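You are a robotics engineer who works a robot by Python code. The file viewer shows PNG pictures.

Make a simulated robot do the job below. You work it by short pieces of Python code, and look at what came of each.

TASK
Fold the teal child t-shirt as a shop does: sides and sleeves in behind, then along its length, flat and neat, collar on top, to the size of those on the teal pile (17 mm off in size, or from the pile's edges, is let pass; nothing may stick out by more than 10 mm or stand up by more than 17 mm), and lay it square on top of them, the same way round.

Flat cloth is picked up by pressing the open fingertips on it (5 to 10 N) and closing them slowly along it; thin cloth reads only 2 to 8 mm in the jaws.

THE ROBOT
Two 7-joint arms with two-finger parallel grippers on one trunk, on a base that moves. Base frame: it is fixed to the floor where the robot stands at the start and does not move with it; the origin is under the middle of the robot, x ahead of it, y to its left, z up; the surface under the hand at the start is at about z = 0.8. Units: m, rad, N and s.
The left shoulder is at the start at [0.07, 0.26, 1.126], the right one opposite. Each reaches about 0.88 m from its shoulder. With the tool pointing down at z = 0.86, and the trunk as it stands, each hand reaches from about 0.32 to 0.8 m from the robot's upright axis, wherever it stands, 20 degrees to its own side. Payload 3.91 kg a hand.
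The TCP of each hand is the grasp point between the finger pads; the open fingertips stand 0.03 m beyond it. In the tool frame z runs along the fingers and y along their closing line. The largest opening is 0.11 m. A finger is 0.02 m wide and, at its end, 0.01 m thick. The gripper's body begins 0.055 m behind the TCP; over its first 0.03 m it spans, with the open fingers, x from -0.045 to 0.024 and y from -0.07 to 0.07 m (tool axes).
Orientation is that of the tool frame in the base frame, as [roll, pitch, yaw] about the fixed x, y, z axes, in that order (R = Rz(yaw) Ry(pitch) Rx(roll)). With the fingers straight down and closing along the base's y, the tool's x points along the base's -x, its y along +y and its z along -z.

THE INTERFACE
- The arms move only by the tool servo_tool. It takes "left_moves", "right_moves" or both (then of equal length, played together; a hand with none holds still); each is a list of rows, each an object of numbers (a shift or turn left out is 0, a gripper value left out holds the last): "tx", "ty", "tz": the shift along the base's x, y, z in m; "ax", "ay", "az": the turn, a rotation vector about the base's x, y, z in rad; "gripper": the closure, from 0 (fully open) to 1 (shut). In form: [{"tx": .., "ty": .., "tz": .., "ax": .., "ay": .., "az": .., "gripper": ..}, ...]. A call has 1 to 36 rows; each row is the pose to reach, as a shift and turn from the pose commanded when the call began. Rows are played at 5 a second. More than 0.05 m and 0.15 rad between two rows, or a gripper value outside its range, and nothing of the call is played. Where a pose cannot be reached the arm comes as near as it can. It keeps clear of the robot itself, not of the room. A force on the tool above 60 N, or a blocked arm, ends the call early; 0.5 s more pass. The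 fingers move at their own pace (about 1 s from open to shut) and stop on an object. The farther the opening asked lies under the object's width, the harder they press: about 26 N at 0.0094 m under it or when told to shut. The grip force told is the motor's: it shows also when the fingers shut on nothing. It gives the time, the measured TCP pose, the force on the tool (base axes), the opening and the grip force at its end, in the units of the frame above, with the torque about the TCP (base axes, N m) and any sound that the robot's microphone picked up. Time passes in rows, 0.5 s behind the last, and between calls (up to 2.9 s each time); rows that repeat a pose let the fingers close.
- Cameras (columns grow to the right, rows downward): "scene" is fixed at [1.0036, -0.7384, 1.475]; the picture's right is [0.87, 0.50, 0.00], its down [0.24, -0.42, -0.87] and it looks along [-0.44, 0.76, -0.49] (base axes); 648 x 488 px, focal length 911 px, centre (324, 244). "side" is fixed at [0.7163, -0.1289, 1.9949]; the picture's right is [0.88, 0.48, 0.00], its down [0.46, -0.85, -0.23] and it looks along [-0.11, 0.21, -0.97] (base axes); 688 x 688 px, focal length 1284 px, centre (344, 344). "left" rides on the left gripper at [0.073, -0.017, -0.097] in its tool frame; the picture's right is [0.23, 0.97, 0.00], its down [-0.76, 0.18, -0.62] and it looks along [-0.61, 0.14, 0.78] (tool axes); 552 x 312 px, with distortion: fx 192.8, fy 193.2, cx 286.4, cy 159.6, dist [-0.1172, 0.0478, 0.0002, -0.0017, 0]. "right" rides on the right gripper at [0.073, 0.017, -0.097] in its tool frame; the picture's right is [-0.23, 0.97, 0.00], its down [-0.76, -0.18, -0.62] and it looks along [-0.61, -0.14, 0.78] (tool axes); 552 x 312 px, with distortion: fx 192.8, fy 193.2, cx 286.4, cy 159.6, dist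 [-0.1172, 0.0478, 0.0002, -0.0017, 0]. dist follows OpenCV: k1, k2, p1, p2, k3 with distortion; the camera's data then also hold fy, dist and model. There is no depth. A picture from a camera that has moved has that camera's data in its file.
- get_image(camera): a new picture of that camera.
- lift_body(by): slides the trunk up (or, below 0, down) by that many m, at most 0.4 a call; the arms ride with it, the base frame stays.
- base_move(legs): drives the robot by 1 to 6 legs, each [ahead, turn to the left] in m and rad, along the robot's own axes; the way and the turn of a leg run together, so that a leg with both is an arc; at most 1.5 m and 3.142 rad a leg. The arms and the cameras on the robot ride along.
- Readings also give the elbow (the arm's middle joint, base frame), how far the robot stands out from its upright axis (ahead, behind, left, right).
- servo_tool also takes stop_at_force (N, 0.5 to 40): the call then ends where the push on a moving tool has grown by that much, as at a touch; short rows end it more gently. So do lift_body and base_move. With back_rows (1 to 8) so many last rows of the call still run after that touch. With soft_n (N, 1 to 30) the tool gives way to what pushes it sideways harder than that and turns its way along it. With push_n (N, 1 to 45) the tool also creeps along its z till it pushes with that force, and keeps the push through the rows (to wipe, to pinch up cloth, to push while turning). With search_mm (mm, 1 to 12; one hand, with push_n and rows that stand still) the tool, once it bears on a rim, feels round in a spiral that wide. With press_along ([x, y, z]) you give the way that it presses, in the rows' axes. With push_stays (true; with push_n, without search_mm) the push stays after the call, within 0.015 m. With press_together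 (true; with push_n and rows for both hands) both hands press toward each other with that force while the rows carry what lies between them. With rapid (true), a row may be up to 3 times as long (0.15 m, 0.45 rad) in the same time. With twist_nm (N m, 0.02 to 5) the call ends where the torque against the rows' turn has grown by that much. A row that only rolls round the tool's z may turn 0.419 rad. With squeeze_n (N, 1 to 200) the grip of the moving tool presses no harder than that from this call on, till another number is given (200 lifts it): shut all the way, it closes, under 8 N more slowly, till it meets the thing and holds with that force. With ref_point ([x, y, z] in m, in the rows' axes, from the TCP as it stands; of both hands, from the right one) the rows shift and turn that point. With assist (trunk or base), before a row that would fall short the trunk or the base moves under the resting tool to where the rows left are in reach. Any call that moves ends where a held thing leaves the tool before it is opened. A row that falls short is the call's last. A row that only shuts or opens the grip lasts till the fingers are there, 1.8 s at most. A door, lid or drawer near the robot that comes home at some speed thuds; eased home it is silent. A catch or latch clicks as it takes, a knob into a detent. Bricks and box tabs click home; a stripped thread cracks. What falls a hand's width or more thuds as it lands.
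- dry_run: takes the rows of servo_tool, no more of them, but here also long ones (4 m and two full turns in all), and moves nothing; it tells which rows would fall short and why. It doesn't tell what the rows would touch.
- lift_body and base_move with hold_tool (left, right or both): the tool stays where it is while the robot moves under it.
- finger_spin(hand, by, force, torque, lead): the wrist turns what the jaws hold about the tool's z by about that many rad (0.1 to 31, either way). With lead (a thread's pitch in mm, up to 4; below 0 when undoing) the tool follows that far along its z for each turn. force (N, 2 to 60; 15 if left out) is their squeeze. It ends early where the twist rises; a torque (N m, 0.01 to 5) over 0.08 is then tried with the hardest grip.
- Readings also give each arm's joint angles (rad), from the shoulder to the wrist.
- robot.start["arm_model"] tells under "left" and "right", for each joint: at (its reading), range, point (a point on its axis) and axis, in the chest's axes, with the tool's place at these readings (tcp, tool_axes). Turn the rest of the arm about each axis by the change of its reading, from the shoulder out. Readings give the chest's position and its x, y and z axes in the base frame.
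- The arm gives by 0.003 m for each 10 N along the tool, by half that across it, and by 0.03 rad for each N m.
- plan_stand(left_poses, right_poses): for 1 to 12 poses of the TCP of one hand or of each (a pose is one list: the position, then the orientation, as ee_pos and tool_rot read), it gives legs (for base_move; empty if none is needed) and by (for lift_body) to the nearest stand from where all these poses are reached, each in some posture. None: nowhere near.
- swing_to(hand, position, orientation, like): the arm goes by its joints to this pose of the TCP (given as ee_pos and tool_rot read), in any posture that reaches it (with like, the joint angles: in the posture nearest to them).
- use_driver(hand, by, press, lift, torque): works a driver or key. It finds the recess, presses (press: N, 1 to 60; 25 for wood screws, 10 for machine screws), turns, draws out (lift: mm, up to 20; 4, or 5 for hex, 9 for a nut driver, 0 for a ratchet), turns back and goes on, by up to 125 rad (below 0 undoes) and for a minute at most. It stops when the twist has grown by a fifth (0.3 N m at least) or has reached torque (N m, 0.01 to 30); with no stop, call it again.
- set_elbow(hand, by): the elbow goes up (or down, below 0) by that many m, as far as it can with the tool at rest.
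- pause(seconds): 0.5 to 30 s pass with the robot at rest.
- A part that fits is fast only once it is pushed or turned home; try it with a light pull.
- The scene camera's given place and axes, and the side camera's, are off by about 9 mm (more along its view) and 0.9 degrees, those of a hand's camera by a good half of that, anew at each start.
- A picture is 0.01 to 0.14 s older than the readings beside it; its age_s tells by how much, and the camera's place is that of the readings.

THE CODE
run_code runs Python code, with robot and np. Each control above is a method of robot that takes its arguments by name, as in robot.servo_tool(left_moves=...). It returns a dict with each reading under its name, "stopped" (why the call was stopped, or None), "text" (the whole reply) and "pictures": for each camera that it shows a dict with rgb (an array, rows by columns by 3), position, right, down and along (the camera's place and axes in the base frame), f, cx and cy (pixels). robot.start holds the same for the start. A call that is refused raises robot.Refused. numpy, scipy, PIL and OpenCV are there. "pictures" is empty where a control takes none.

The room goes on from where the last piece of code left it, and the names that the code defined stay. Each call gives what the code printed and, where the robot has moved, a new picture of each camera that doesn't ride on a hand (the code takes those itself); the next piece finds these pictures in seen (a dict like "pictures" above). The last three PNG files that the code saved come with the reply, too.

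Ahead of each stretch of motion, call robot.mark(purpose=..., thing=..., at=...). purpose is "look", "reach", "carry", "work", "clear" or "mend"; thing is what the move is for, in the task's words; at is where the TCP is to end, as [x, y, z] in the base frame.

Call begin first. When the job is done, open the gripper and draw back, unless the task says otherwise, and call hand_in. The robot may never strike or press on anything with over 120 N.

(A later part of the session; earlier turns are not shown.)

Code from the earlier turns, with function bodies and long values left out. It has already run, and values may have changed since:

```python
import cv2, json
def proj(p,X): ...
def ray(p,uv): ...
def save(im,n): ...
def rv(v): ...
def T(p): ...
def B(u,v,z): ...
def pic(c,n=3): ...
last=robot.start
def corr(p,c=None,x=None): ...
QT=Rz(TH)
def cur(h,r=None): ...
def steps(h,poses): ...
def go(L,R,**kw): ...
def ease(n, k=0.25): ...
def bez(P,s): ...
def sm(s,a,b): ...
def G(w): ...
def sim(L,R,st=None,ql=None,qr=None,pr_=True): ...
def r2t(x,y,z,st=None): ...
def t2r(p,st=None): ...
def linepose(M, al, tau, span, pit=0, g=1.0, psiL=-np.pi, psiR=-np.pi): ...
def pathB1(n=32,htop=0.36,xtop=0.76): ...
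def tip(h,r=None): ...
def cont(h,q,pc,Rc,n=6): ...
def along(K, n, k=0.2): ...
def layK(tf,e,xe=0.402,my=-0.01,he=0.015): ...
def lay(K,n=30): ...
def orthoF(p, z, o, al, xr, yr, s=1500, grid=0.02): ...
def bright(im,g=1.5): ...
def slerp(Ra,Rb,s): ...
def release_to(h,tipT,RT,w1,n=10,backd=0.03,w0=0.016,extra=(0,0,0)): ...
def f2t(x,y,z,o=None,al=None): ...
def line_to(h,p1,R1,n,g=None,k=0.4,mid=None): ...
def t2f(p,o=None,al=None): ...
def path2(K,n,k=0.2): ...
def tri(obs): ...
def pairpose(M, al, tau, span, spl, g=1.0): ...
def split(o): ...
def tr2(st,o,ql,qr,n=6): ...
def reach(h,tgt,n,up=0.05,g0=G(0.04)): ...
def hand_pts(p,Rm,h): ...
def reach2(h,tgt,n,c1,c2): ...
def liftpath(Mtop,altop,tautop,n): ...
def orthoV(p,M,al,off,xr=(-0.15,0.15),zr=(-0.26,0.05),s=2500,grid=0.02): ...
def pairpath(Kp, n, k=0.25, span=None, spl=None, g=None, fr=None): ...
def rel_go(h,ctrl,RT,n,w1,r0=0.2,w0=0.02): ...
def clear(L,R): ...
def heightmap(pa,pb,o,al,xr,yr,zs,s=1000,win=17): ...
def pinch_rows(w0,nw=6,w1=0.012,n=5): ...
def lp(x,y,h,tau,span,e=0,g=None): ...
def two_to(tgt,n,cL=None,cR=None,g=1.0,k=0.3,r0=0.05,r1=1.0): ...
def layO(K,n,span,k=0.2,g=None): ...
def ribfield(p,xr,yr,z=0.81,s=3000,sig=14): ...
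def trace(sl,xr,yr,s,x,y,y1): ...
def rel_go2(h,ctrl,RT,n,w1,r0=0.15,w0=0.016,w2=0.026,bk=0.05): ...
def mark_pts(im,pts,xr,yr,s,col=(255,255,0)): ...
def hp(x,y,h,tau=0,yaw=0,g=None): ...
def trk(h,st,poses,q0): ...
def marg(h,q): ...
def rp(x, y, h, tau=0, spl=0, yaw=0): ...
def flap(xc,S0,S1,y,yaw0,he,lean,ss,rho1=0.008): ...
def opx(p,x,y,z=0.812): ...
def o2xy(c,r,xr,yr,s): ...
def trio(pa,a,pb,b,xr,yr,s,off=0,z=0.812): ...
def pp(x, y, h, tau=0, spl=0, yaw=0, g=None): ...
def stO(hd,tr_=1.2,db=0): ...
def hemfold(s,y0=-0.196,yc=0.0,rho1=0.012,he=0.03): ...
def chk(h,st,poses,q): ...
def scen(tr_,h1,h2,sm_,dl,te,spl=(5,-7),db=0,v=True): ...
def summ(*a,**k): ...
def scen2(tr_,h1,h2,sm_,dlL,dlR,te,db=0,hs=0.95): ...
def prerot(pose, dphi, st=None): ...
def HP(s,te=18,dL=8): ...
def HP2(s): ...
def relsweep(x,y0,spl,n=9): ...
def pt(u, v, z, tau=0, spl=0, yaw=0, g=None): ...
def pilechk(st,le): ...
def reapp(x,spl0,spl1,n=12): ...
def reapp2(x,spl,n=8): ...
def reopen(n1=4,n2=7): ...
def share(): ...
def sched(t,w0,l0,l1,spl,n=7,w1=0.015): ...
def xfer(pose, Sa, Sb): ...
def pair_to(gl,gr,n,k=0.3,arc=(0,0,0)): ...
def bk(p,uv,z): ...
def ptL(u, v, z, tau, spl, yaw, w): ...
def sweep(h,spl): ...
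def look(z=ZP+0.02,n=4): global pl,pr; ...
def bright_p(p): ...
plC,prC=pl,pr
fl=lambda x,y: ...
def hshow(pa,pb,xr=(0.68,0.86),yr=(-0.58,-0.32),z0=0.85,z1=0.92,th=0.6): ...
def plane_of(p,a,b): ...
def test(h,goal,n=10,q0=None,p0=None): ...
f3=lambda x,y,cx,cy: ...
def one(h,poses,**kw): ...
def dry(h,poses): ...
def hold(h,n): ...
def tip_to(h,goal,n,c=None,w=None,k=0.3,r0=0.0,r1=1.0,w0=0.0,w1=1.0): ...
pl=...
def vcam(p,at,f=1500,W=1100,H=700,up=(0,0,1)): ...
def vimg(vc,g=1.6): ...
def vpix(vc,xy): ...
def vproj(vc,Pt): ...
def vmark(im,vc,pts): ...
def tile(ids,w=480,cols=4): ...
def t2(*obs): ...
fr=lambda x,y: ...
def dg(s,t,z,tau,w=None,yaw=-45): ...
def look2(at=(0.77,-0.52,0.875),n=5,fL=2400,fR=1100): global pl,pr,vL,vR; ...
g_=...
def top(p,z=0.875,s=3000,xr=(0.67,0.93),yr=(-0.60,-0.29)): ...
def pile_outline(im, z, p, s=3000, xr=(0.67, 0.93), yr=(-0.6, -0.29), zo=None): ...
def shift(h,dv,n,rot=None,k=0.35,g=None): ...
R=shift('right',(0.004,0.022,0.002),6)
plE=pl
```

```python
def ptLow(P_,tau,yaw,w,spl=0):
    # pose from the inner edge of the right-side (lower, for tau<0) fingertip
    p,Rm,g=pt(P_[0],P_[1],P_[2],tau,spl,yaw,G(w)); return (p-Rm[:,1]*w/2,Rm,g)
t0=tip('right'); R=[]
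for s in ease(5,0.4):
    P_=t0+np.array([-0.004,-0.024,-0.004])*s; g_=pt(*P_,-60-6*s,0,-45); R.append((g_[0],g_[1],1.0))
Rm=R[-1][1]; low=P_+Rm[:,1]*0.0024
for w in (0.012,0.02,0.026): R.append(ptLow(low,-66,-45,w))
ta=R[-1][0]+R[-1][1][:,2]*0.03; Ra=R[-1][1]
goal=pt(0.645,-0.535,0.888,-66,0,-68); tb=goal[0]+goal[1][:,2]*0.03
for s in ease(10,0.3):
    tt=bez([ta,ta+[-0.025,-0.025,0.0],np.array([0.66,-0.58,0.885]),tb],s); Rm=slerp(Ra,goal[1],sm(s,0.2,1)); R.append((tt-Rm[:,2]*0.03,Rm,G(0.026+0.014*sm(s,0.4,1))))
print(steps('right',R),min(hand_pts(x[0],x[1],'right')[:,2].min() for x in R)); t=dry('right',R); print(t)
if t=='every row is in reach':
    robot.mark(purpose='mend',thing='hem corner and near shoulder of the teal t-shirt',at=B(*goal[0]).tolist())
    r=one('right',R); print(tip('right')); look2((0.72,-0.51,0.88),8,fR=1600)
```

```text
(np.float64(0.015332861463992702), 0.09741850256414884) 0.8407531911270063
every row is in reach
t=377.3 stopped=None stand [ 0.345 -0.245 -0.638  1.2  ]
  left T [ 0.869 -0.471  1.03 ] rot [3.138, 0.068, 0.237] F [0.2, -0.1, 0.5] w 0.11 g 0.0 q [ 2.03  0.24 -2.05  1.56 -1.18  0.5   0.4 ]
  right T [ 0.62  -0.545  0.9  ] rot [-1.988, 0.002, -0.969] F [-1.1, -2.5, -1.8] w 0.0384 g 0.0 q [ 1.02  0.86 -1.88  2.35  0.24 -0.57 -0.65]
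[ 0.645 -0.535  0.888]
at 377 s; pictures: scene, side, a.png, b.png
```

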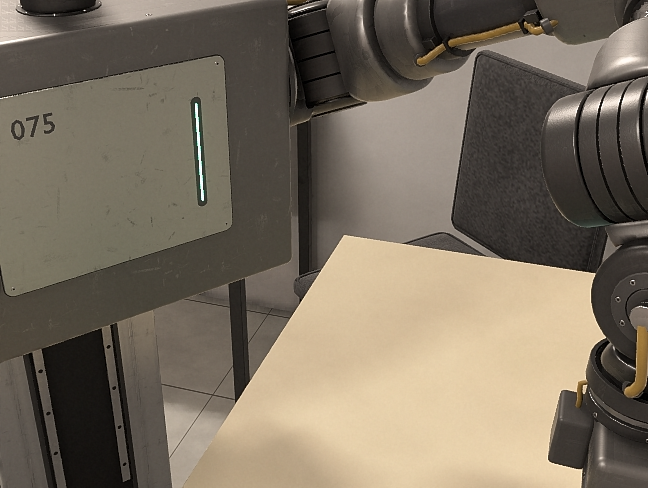

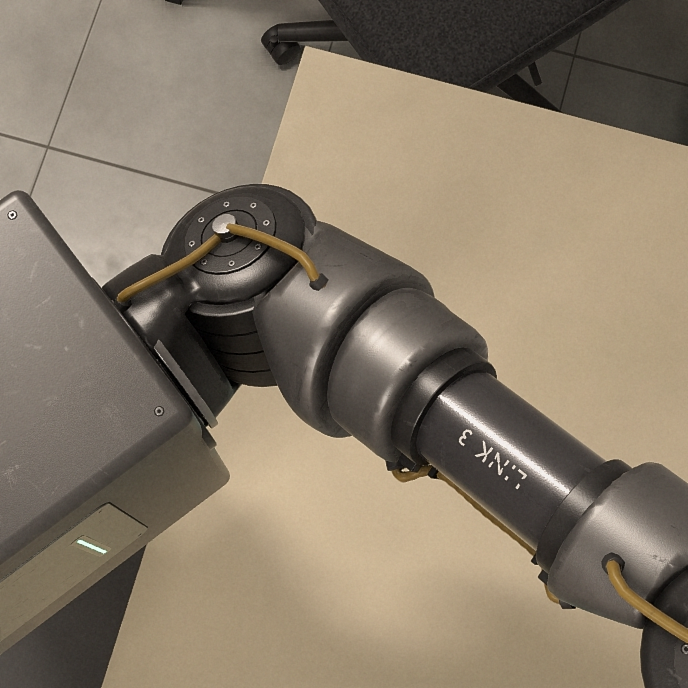

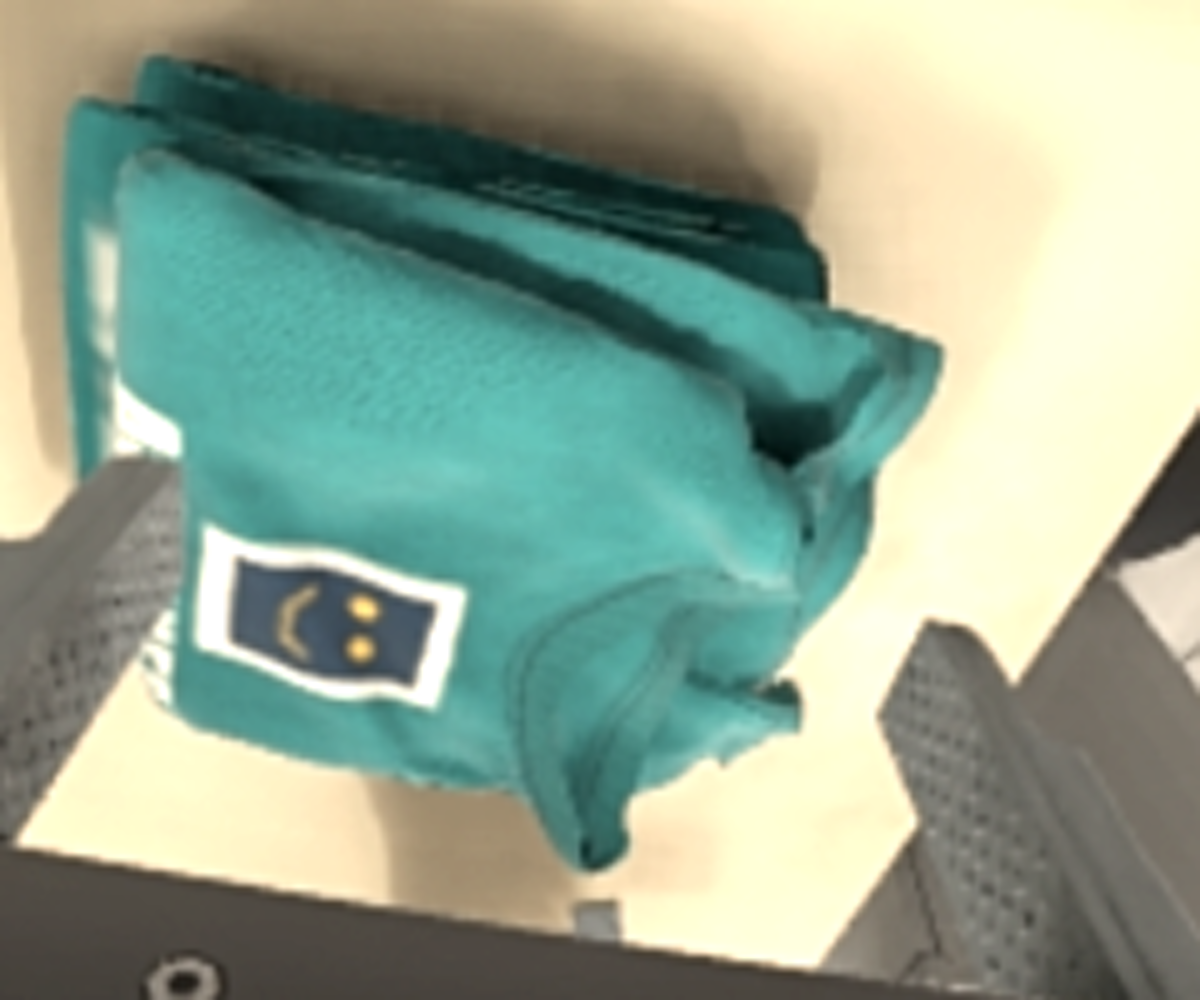

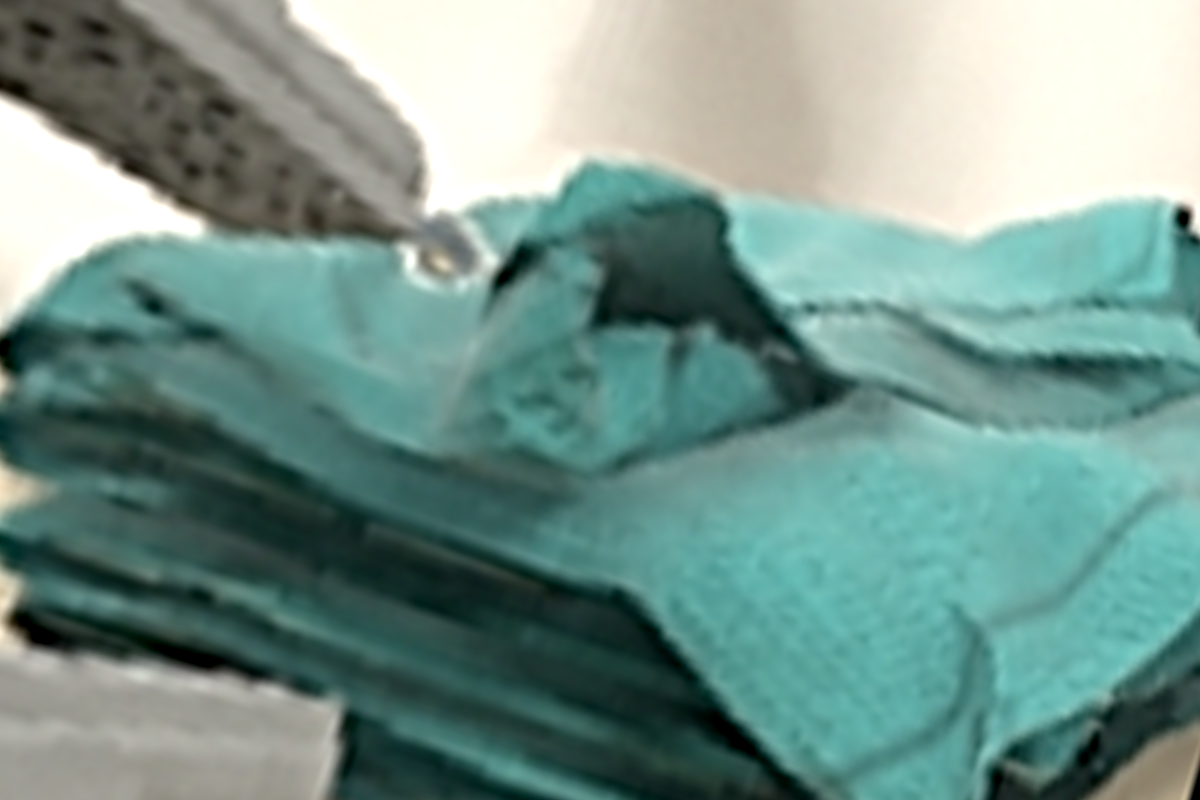

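```python
pr=pic('right',16); prF=pr; plF=pic('left',8)
vF=vcam(prF,(0.74,-0.51,0.87),1100,1300,800); print(T(vF['c'])); save(vimg(vF,1.3),'a.png')
vG=vcam(prF,(0.705,-0.515,0.888),2600,1200,800); save(vimg(vG,1.15),'b.png')
save(pile_outline(top(plF,0.88,4000),0.88,plF,4000),'c.png')
```

```text
[ 0.559 -0.647  0.921]
at 377 s; pictures: a.png, b.png, c.png
```

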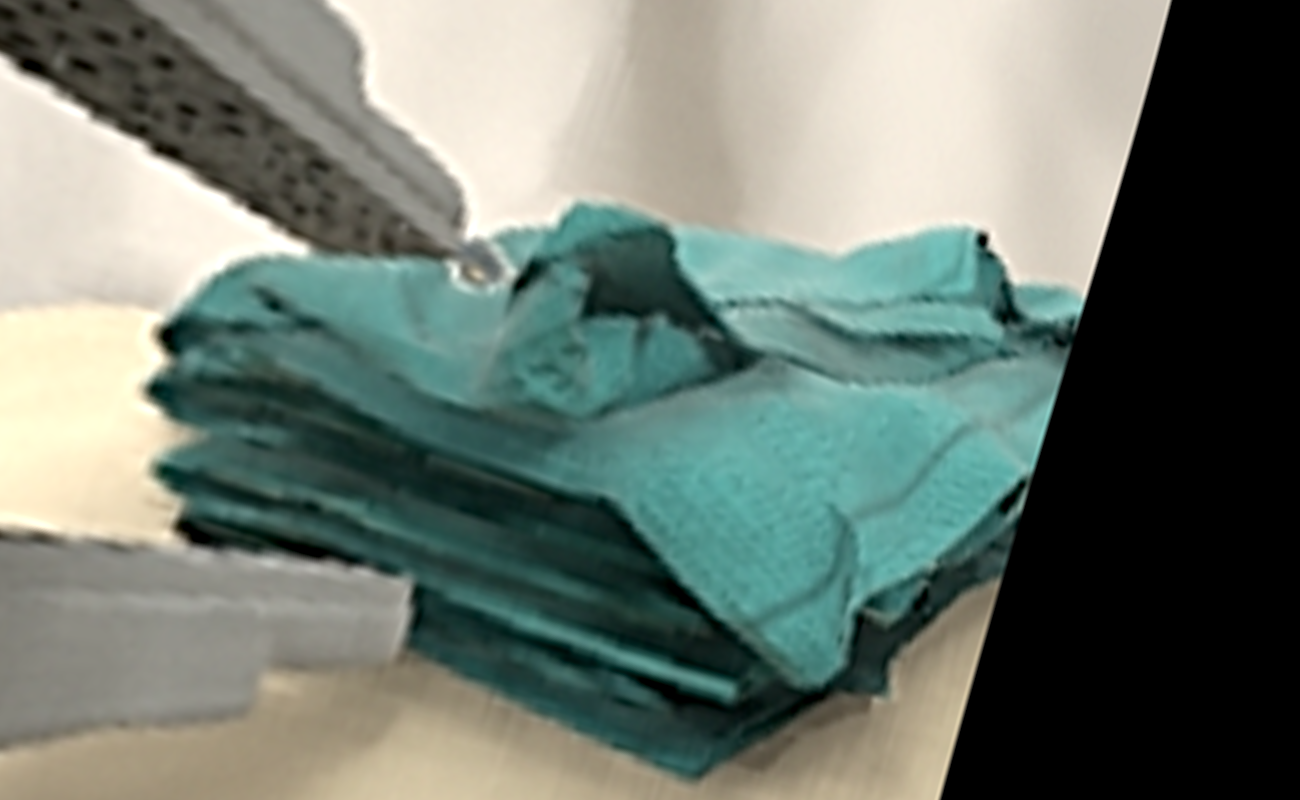

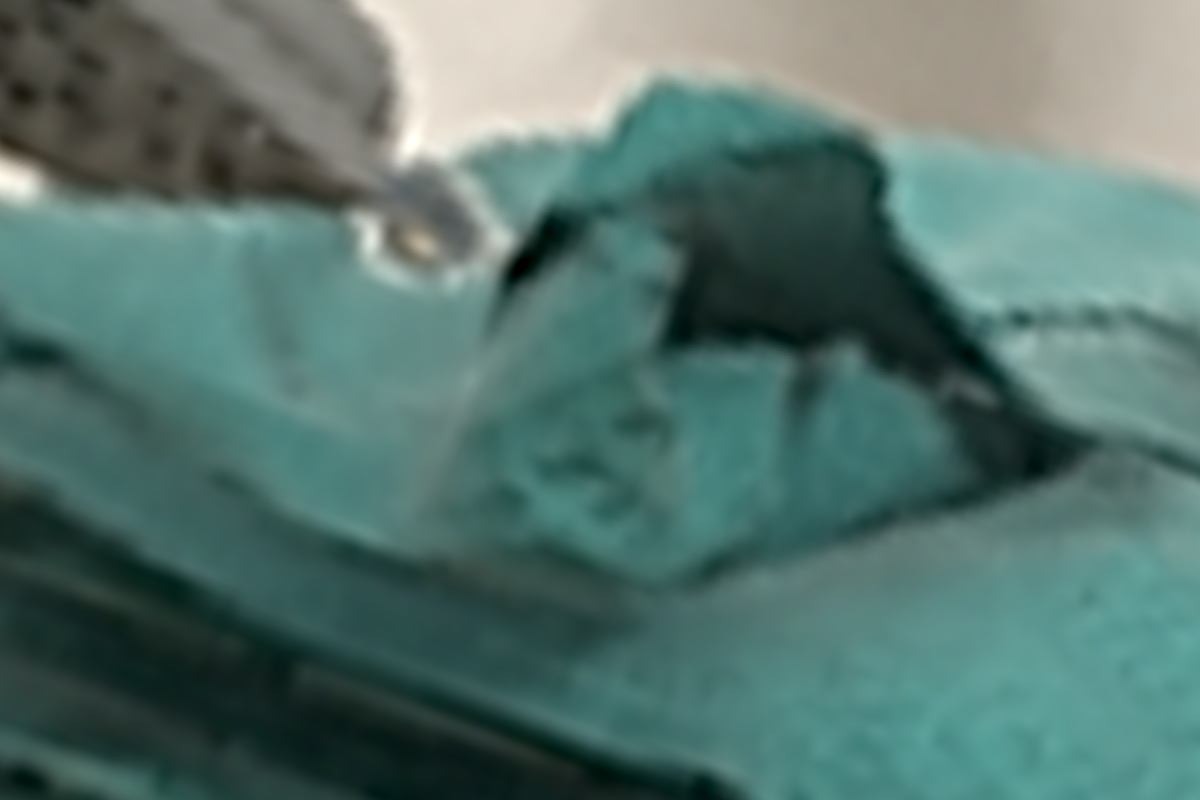

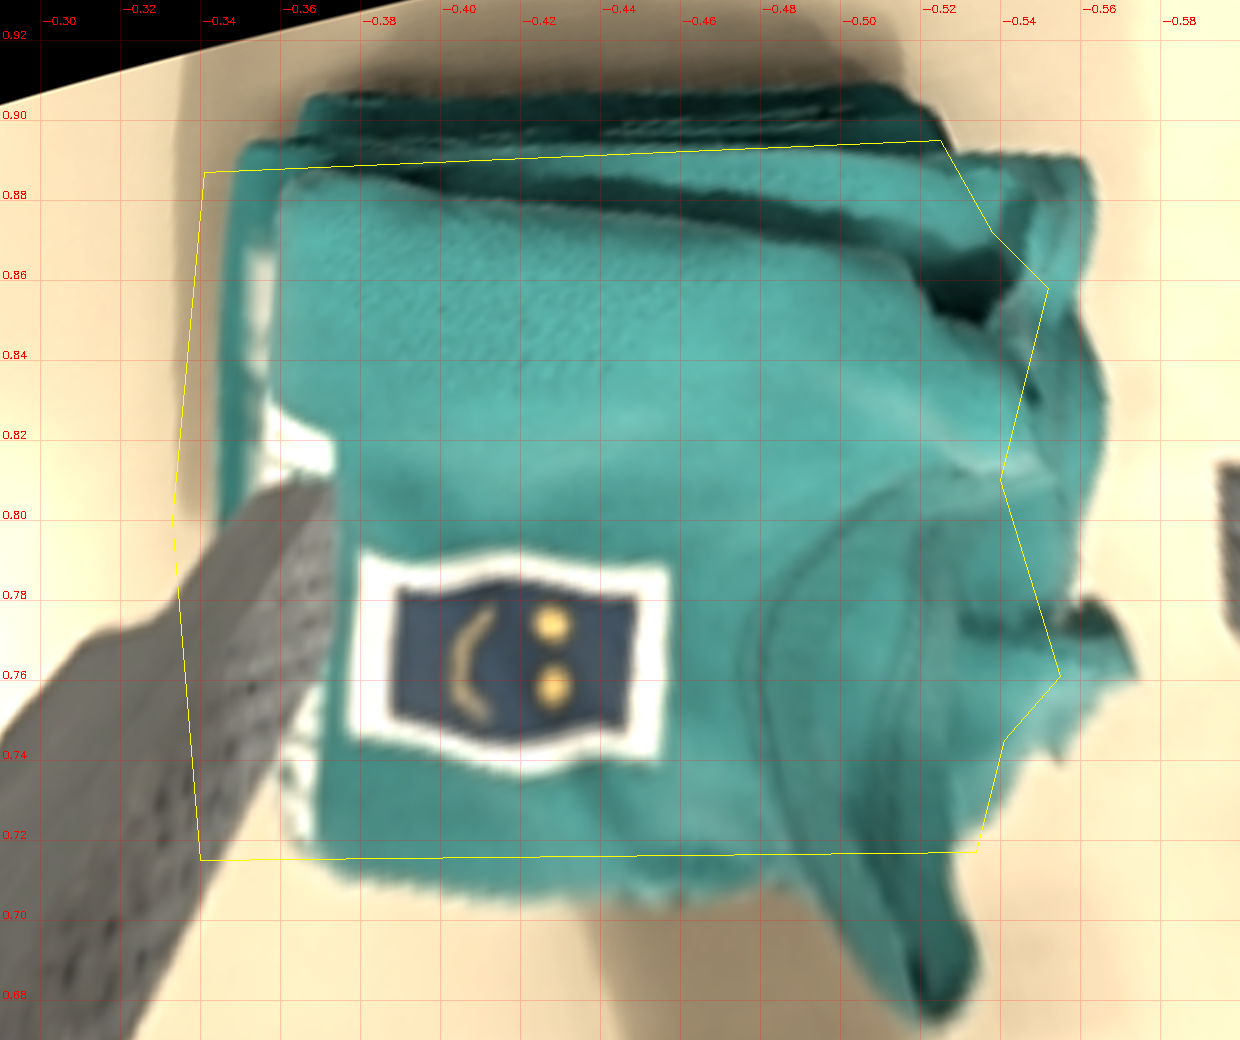

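```python
def opix(p,u,v,z): return proj(corr(p),B(u,v,z)[None])
for nm,a,b in [('collar top',(660,80),(0.674,-0.522)),('dark spot',(545,240),(0.681,-0.518)),('band corner',(865,135),(0.688,-0.534)),('band corner b',(865,135),(0.70,-0.531)),('tube end',(625,222),(0.676,-0.528)),('tube base',(410,545),(0.708,-0.487)),('band low',(1095,440),(0.755,-0.529))]:
    print(nm,*t2((prF,vpix(vG,a)),(plF,opix(plF,*b,0.88))))
for nm,a,b in [('far ridge top',(975,230),(0.84,-0.543)),('far ridge top b',(975,230),(0.853,-0.522)),('far tip',(1000,340),(0.81,-0.553)),('hem near corner',(820,688),(0.76,-0.574)),('hem near corner b',(820,688),(0.739,-0.555)),('fold near corner',(165,335),(0.718,-0.366))]:
    print(nm,*t2((prF,vpix(vF,a)),(plF,opix(plF,*b,0.88))))
# rays of the side view cut with planes u=const
def cutu(p,uv,u):
    q=corr(p); dd=QT.T@ray(q,uv)[0]; c=T(q['position']); return (c+dd*(u-c[0])/dd[0]).round(3)
for nm,a in [('collar top',(660,80)),('dark',(545,240)),('tube end',(625,222)),('tube end2',(680,262)),('lump nose',(640,580)),('lump mid',(600,470)),('lump top',(720,345)),('tube base',(410,545)),('band corner',(865,135))]:
    print(nm,[cutu(prF,vpix(vG,a),u).tolist() for u in (0.695,0.705,0.715)])
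```

```text
collar top [ 0.712 -0.514  0.913] [[-0.1, 1.1], [0.5, -0.4]]
dark spot [ 0.702 -0.512  0.9  ] [[0.0, -0.6], [-0.3, 0.2]]
band corner [ 0.721 -0.526  0.909] [[0.1, 2.1], [1.0, -0.5]]
band corner b [ 0.728 -0.522  0.907] [[-0.0, 0.1], [0.0, -0.0]]
tube end [ 0.701 -0.521  0.902] [[-0.0, -0.1], [-0.1, 0.0]]
tube base [ 0.705 -0.49   0.874] [[-0.3, 2.7], [1.3, -1.0]]
band low [ 0.755 -0.529  0.88 ] [[-0.1, -0.2], [-0.1, 0.0]]
far ridge top [ 0.85  -0.536  0.901] [[0.2, 0.5], [0.5, -0.0]]
far ridge top b [ 0.863 -0.524  0.899] [[2.9, 5.6], [6.0, -0.3]]
far tip [ 0.809 -0.557  0.878] [[1.3, 2.6], [1.8, 0.0]]
hem near corner [ 0.718 -0.582  0.835] [[-5.4, -21.0], [-8.0, 1.2]]
hem near corner b [ 0.703 -0.572  0.838] [[-0.1, -0.3], [-0.1, 0.0]]
fold near corner [ 0.714 -0.365  0.874] [[-0.3, 0.7], [0.5, -0.6]]
collar top [[0.695, -0.53, 0.913], [0.705, -0.521, 0.913], [0.715, -0.512, 0.912]]
dark [[0.695, -0.519, 0.901], [0.705, -0.509, 0.9], [0.715, -0.5, 0.899]]
tube end [[0.695, -0.526, 0.903], [0.705, -0.518, 0.902], [0.715, -0.509, 0.901]]
tube end2 [[0.695, -0.531, 0.901], [0.705, -0.523, 0.899], [0.715, -0.514, 0.898]]
lump nose [[0.695, -0.528, 0.878], [0.705, -0.519, 0.875], [0.715, -0.51, 0.871]]
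lump mid [[0.695, -0.524, 0.885], [0.705, -0.515, 0.883], [0.715, -0.506, 0.88]]
lump top [[0.695, -0.535, 0.895], [0.705, -0.527, 0.893], [0.715, -0.519, 0.892]]
tube base [[0.695, -0.504, 0.877], [0.705, -0.494, 0.873], [0.715, -0.483, 0.87]]
band corner [[0.695, -0.547, 0.91], [0.705, -0.54, 0.909], [0.715, -0.532, 0.909]]
at 377 s; pictures: none, as the robot has not moved
```

```python
goal=pt(0.710,-0.510,0.896,-40,0,-20); tb=goal[0]+goal[1][:,2]*0.03
R=tip_to('right',goal,13,c=[(0.66,-0.57,0.925),tb-goal[1][:,2]*0.055],w=0.040,r0=0,r1=0.75)
print(steps('right',R),min(clear(hold('left',len(R)),R))); t=dry('right',R); print(t)
print(np.array([x[0]+x[1][:,2]*0.03 for x in R]).round(3))
if t=='every row is in reach' and min(clear(hold('left',len(R)),R))>0.02:
    robot.mark(purpose='mend',thing='rolled near shoulder of the teal t-shirt',at=B(*goal[0]).tolist())
    r=one('right',R); print(tip('right')); look2((0.715,-0.51,0.89),6,fR=1200)
```

```text
(np.float64(0.01464394825013386), 0.18887399277721115) 0.129
every row is in reach
[[ 0.646 -0.537  0.89 ]
 [ 0.649 -0.542  0.895]
 [ 0.653 -0.547  0.902]
 [ 0.66  -0.551  0.91 ]
 [ 0.667 -0.551  0.917]
 [ 0.675 -0.55   0.921]
 [ 0.682 -0.546  0.922]
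 [ 0.69  -0.54   0.921]
 [ 0.697 -0.533  0.918]
 [ 0.703 -0.524  0.911]
 [ 0.707 -0.517  0.904]
 [ 0.709 -0.512  0.899]
 [ 0.71  -0.51   0.896]]
Traceback (most recent call last):
  File "code169", line 8, in <module>
    r=one('right',R); print(tip('right')); look2((0.715,-0.51,0.89),6,fR=1200)
  File "code158", line 2, in one
    def one(h,poses,**kw): return go(poses,None,**kw) if h=='left' else go(None,poses,**kw)
                                                                        ~~^^^^^^^^^^^^^^^^^
  File "code15", line 31, in go
    r=robot.servo_tool(**args(L,R),**kw); rep(r); return r
Refused: row 5 steps farther than a row can; nothing moved
at 377 s; pictures: scene, side
```

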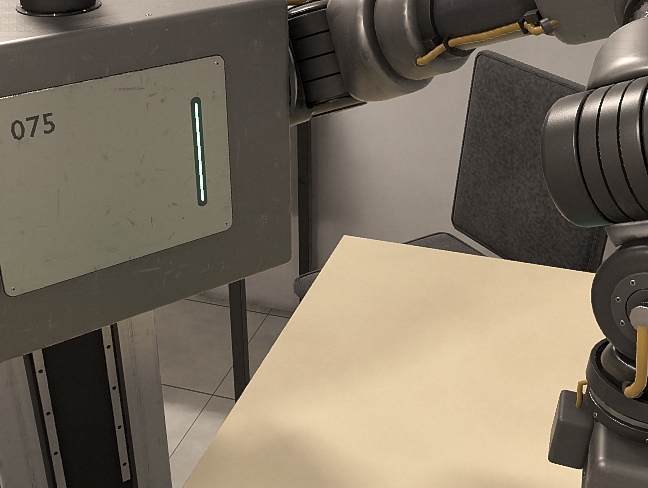

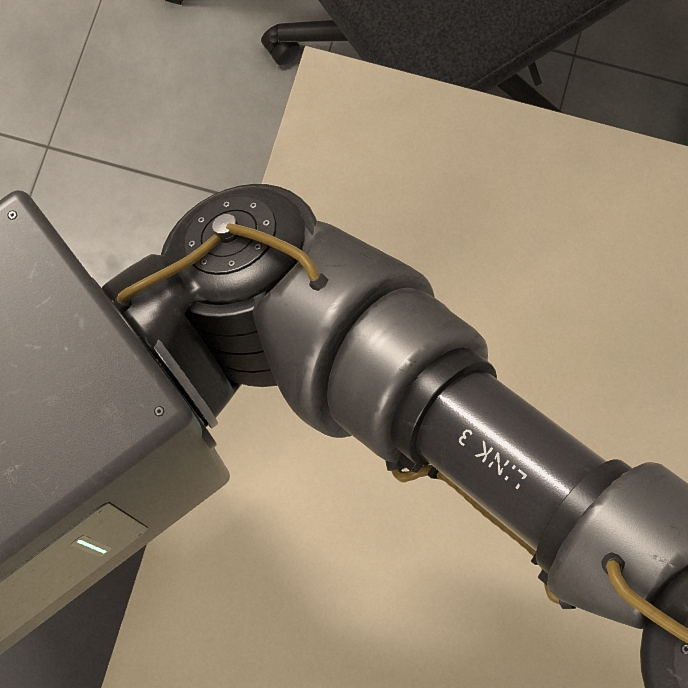

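```python
R=tip_to('right',goal,16,c=[(0.66,-0.57,0.925),tb-goal[1][:,2]*0.055],w=0.040,r0=0,r1=0.88)
print(steps('right',R))
r=one('right',R); print(tip('right')); look2((0.715,-0.51,0.89),6,fR=1200)
```

```text
(np.float64(0.011179139079098099), 0.1320929673501104)
t=381.0 stopped=None stand [ 0.345 -0.245 -0.638  1.2  ]
  left T [ 0.869 -0.471  1.03 ] rot [3.138, 0.068, 0.237] F [-0.2, -0.2, 0.6] w 0.11 g 0.0 q [ 2.03  0.24 -2.05  1.56 -1.18  0.5   0.4 ]
  right T [ 0.703 -0.528  0.919] rot [-2.436, 0.0, -0.141] F [-0.4, -1.7, -2.0] w 0.0384 g 0.1 q [ 1.64  0.42 -1.97  1.86 -0.54  0.24 -0.37]
[ 0.709 -0.51   0.896]
at 381 s; pictures: scene, side, a.png, b.png
```

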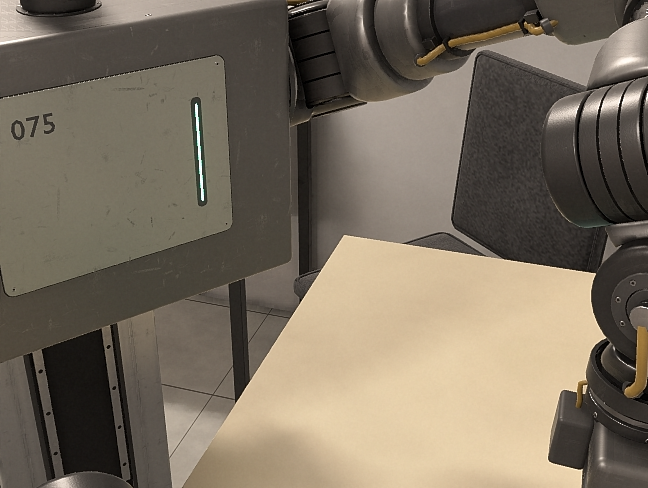

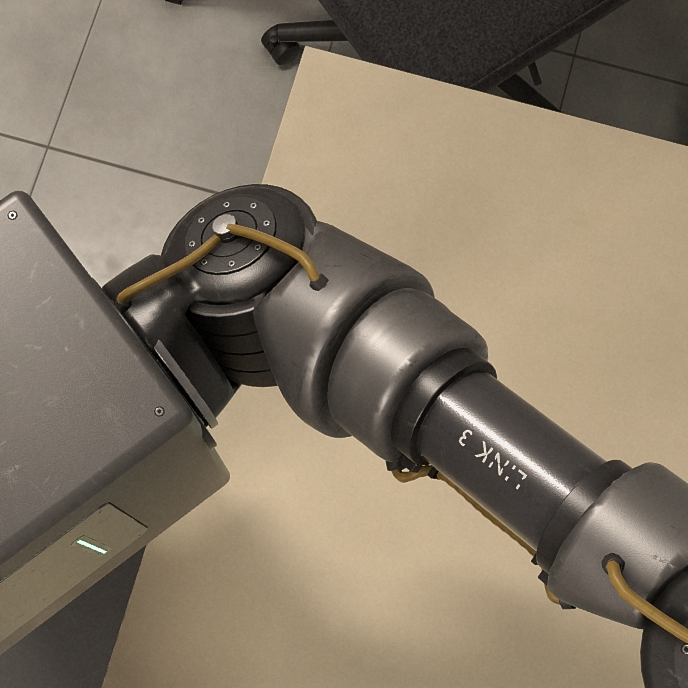

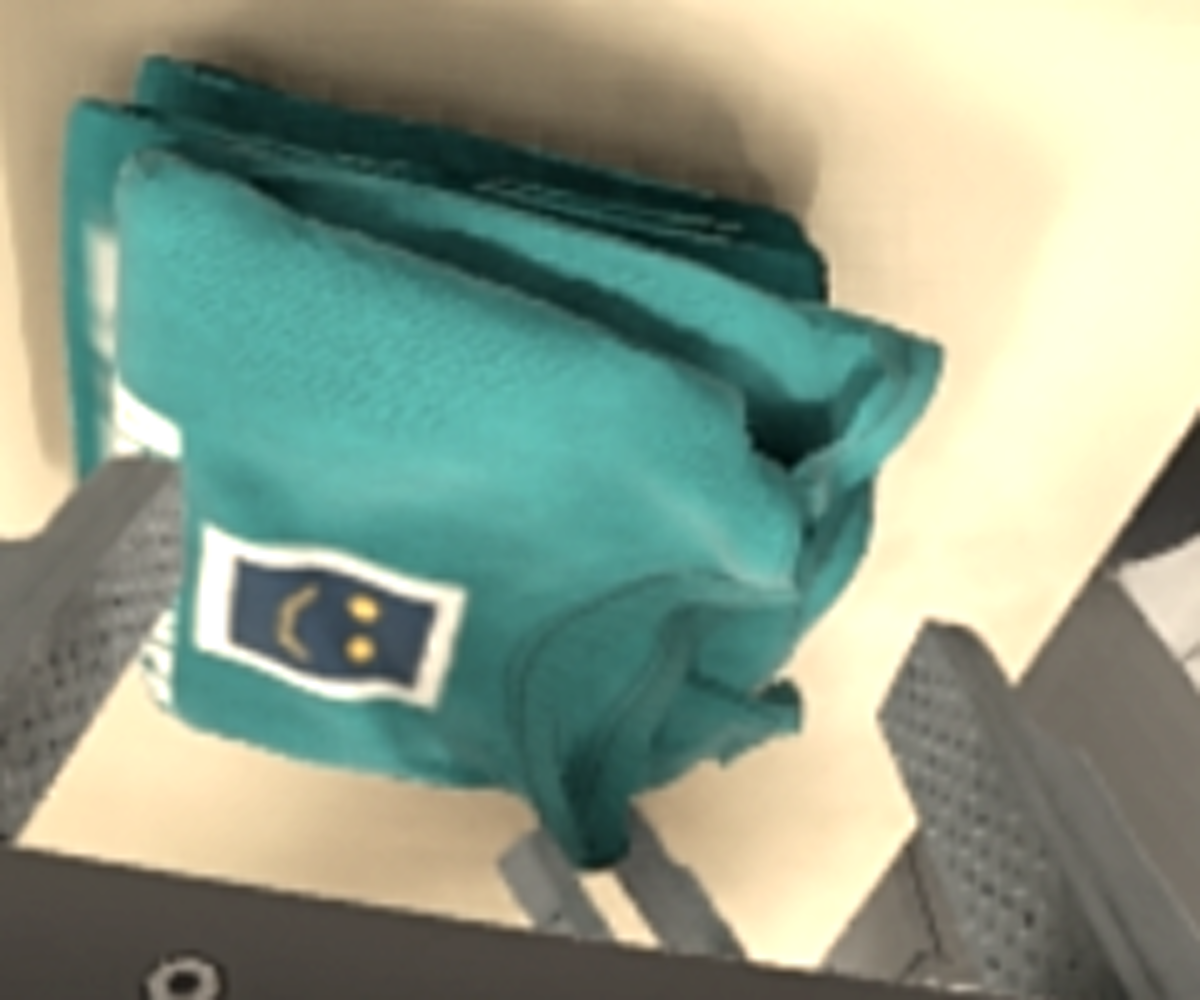

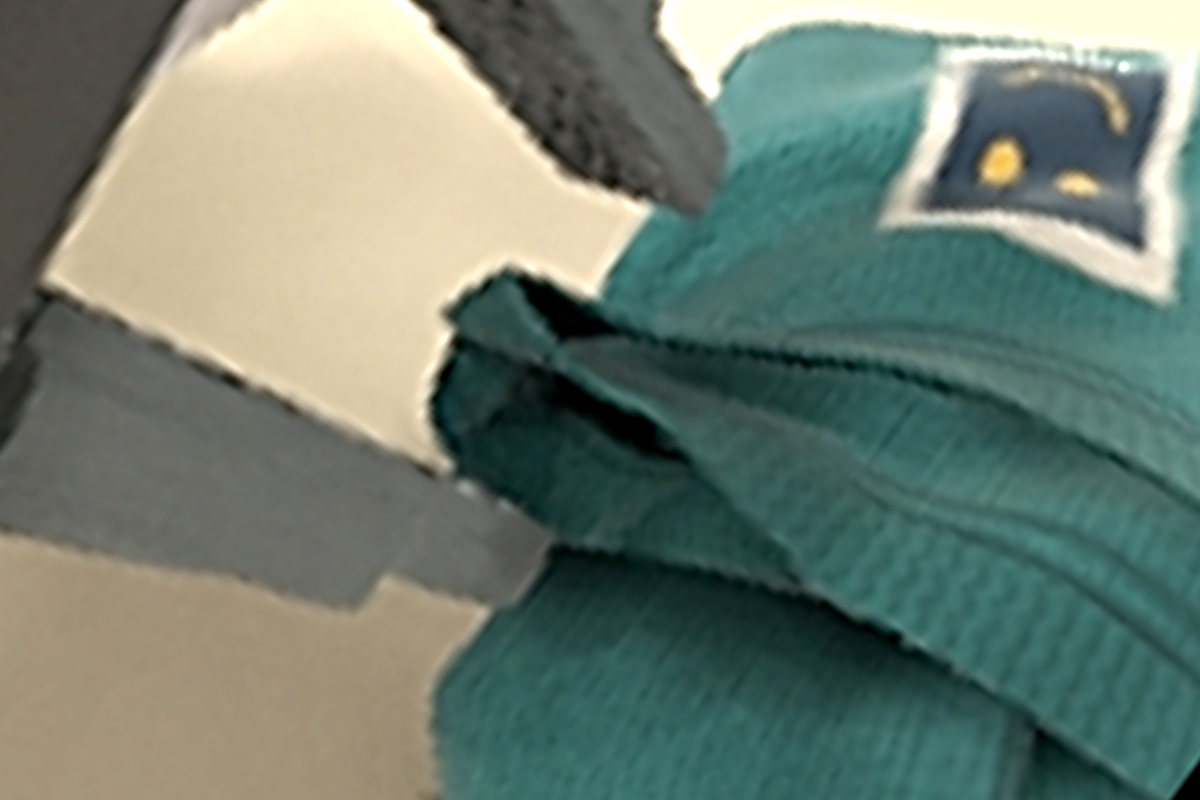

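```python
def finger_pts(h):
    p,Rm=cur(h); w=last[h+'_width']; o={}
    for sy in (-1,1):
        for sx in (-1,1): o['%+d%+d'%(sy,sx)]=p+Rm@np.array([0.01*sx,sy*w/2,0.03])
    return o
vA=vcam(pl,(0.715,-0.51,0.895),6000,900,800,up=(1,0,0)); KP=finger_pts('right'); KP.update(top=(0.712,-0.514,0.913),tube=(0.701,-0.521,0.902),corner=(0.728,-0.522,0.907))
a=vmark(vimg(vA,1.3),vA,KP); vB=vcam(pr,(0.715,-0.51,0.895),1500,900,800); b=vmark(vimg(vB,1.6),vB,KP); save(np.hstack([a,b]),'a.png')
```

```text
at 381 s; pictures: a.png
```

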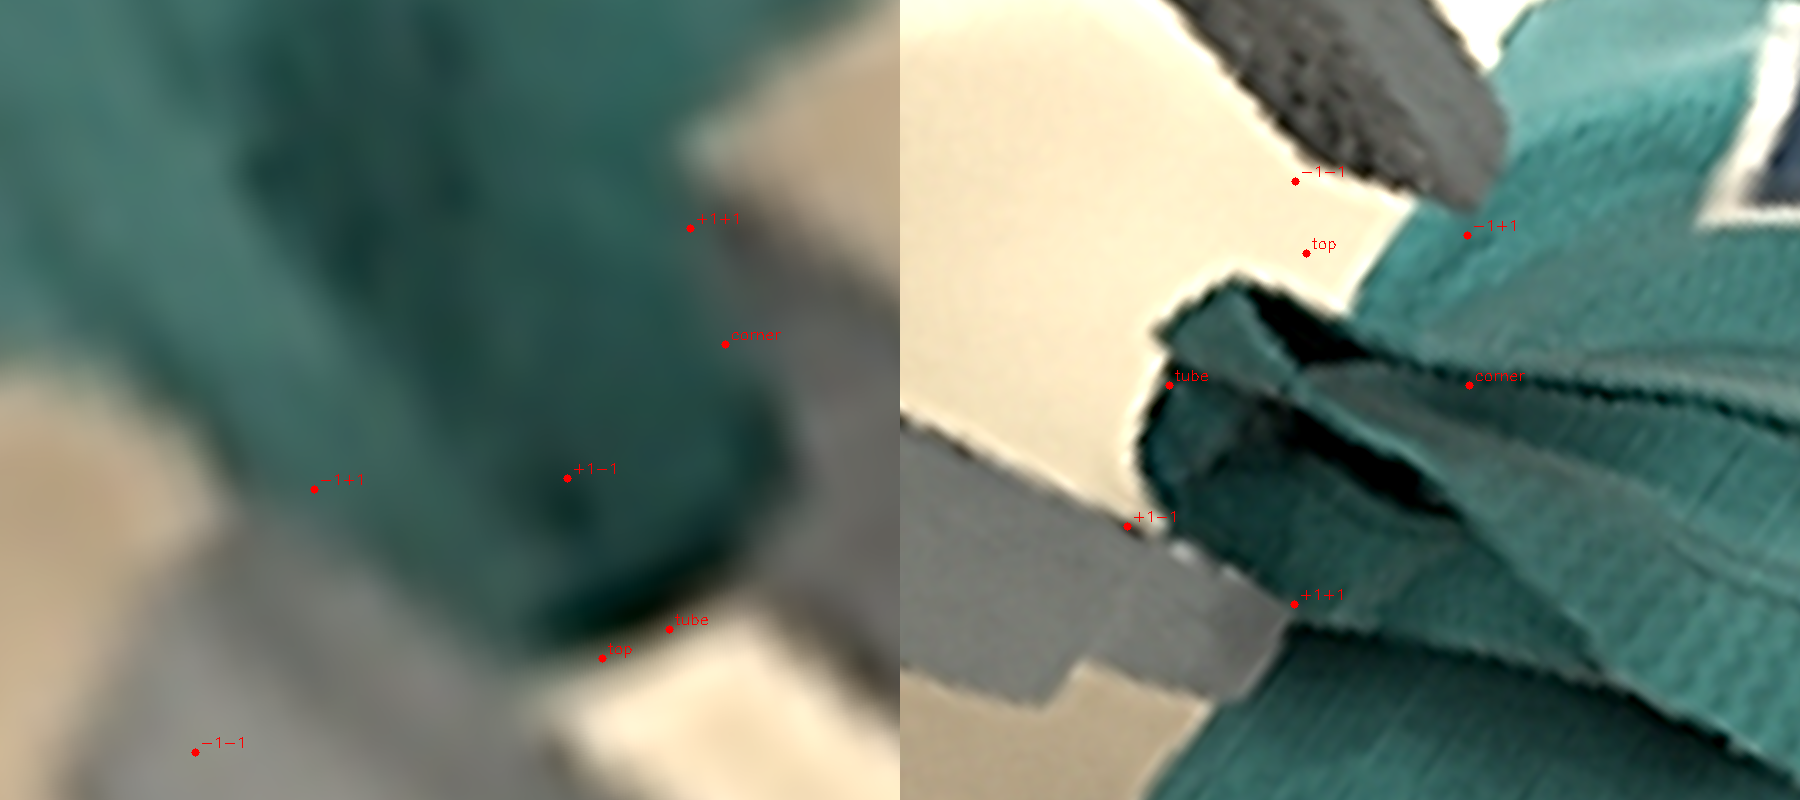

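```python
p,Rm=cur('right'); t0=tip('right'); R=[]
for s,w in ((0.25,0.030),(0.5,0.021),(0.8,0.012),(1,0),(1,0),(1,0)):
    tt=t0+Rm[:,1]*0.009*s+Rm[:,2]*0.002*s; R.append((tt-Rm[:,2]*0.03,Rm,G(w) if w else 1.0))
t1=tt.copy(); print(t1)
goal=pt(0.714,-0.545,0.897,-62,0,-12); tb=goal[0]+goal[1][:,2]*0.03
for s in ease(8,0.35):
    tt=bez([t1,t1+[0,-0.01,0.016],tb],s); R1=slerp(Rm,goal[1],s); R.append((tt-R1[:,2]*0.03,R1,1.0))
print(steps('right',R),dry('right',R))
robot.mark(purpose='mend',thing='unroll the near shoulder of the teal t-shirt',at=B(*goal[0]).tolist())
r=one('right',R); print(tip('right')); look2((0.735,-0.52,0.885),6,fR=1000)
save(np.hstack([pile_outline(top(p,0.88),0.88,p) for p in (plF,pl)]),'a.png')
```

```text
[ 0.708 -0.515  0.889]
(np.float64(0.007799019676088058), 0.0694151445640265) every row is in reach
t=384.2 stopped=None stand [ 0.345 -0.245 -0.638  1.2  ]
  left T [ 0.869 -0.47   1.03 ] rot [3.138, 0.068, 0.237] F [-0.2, -0.2, 0.7] w 0.11 g 0.1 q [ 2.03  0.24 -2.05  1.56 -1.18  0.5   0.4 ]
  right T [ 0.709 -0.571  0.911] rot [-2.067, -0.005, 0.007] F [0.0, -1.6, -2.5] w 0.0036 g 5.8 q [ 1.47  0.51 -1.95  1.57 -0.38  0.73 -0.67]
[ 0.714 -0.545  0.897]
at 384 s; pictures: scene, side, b.png, a.png
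```

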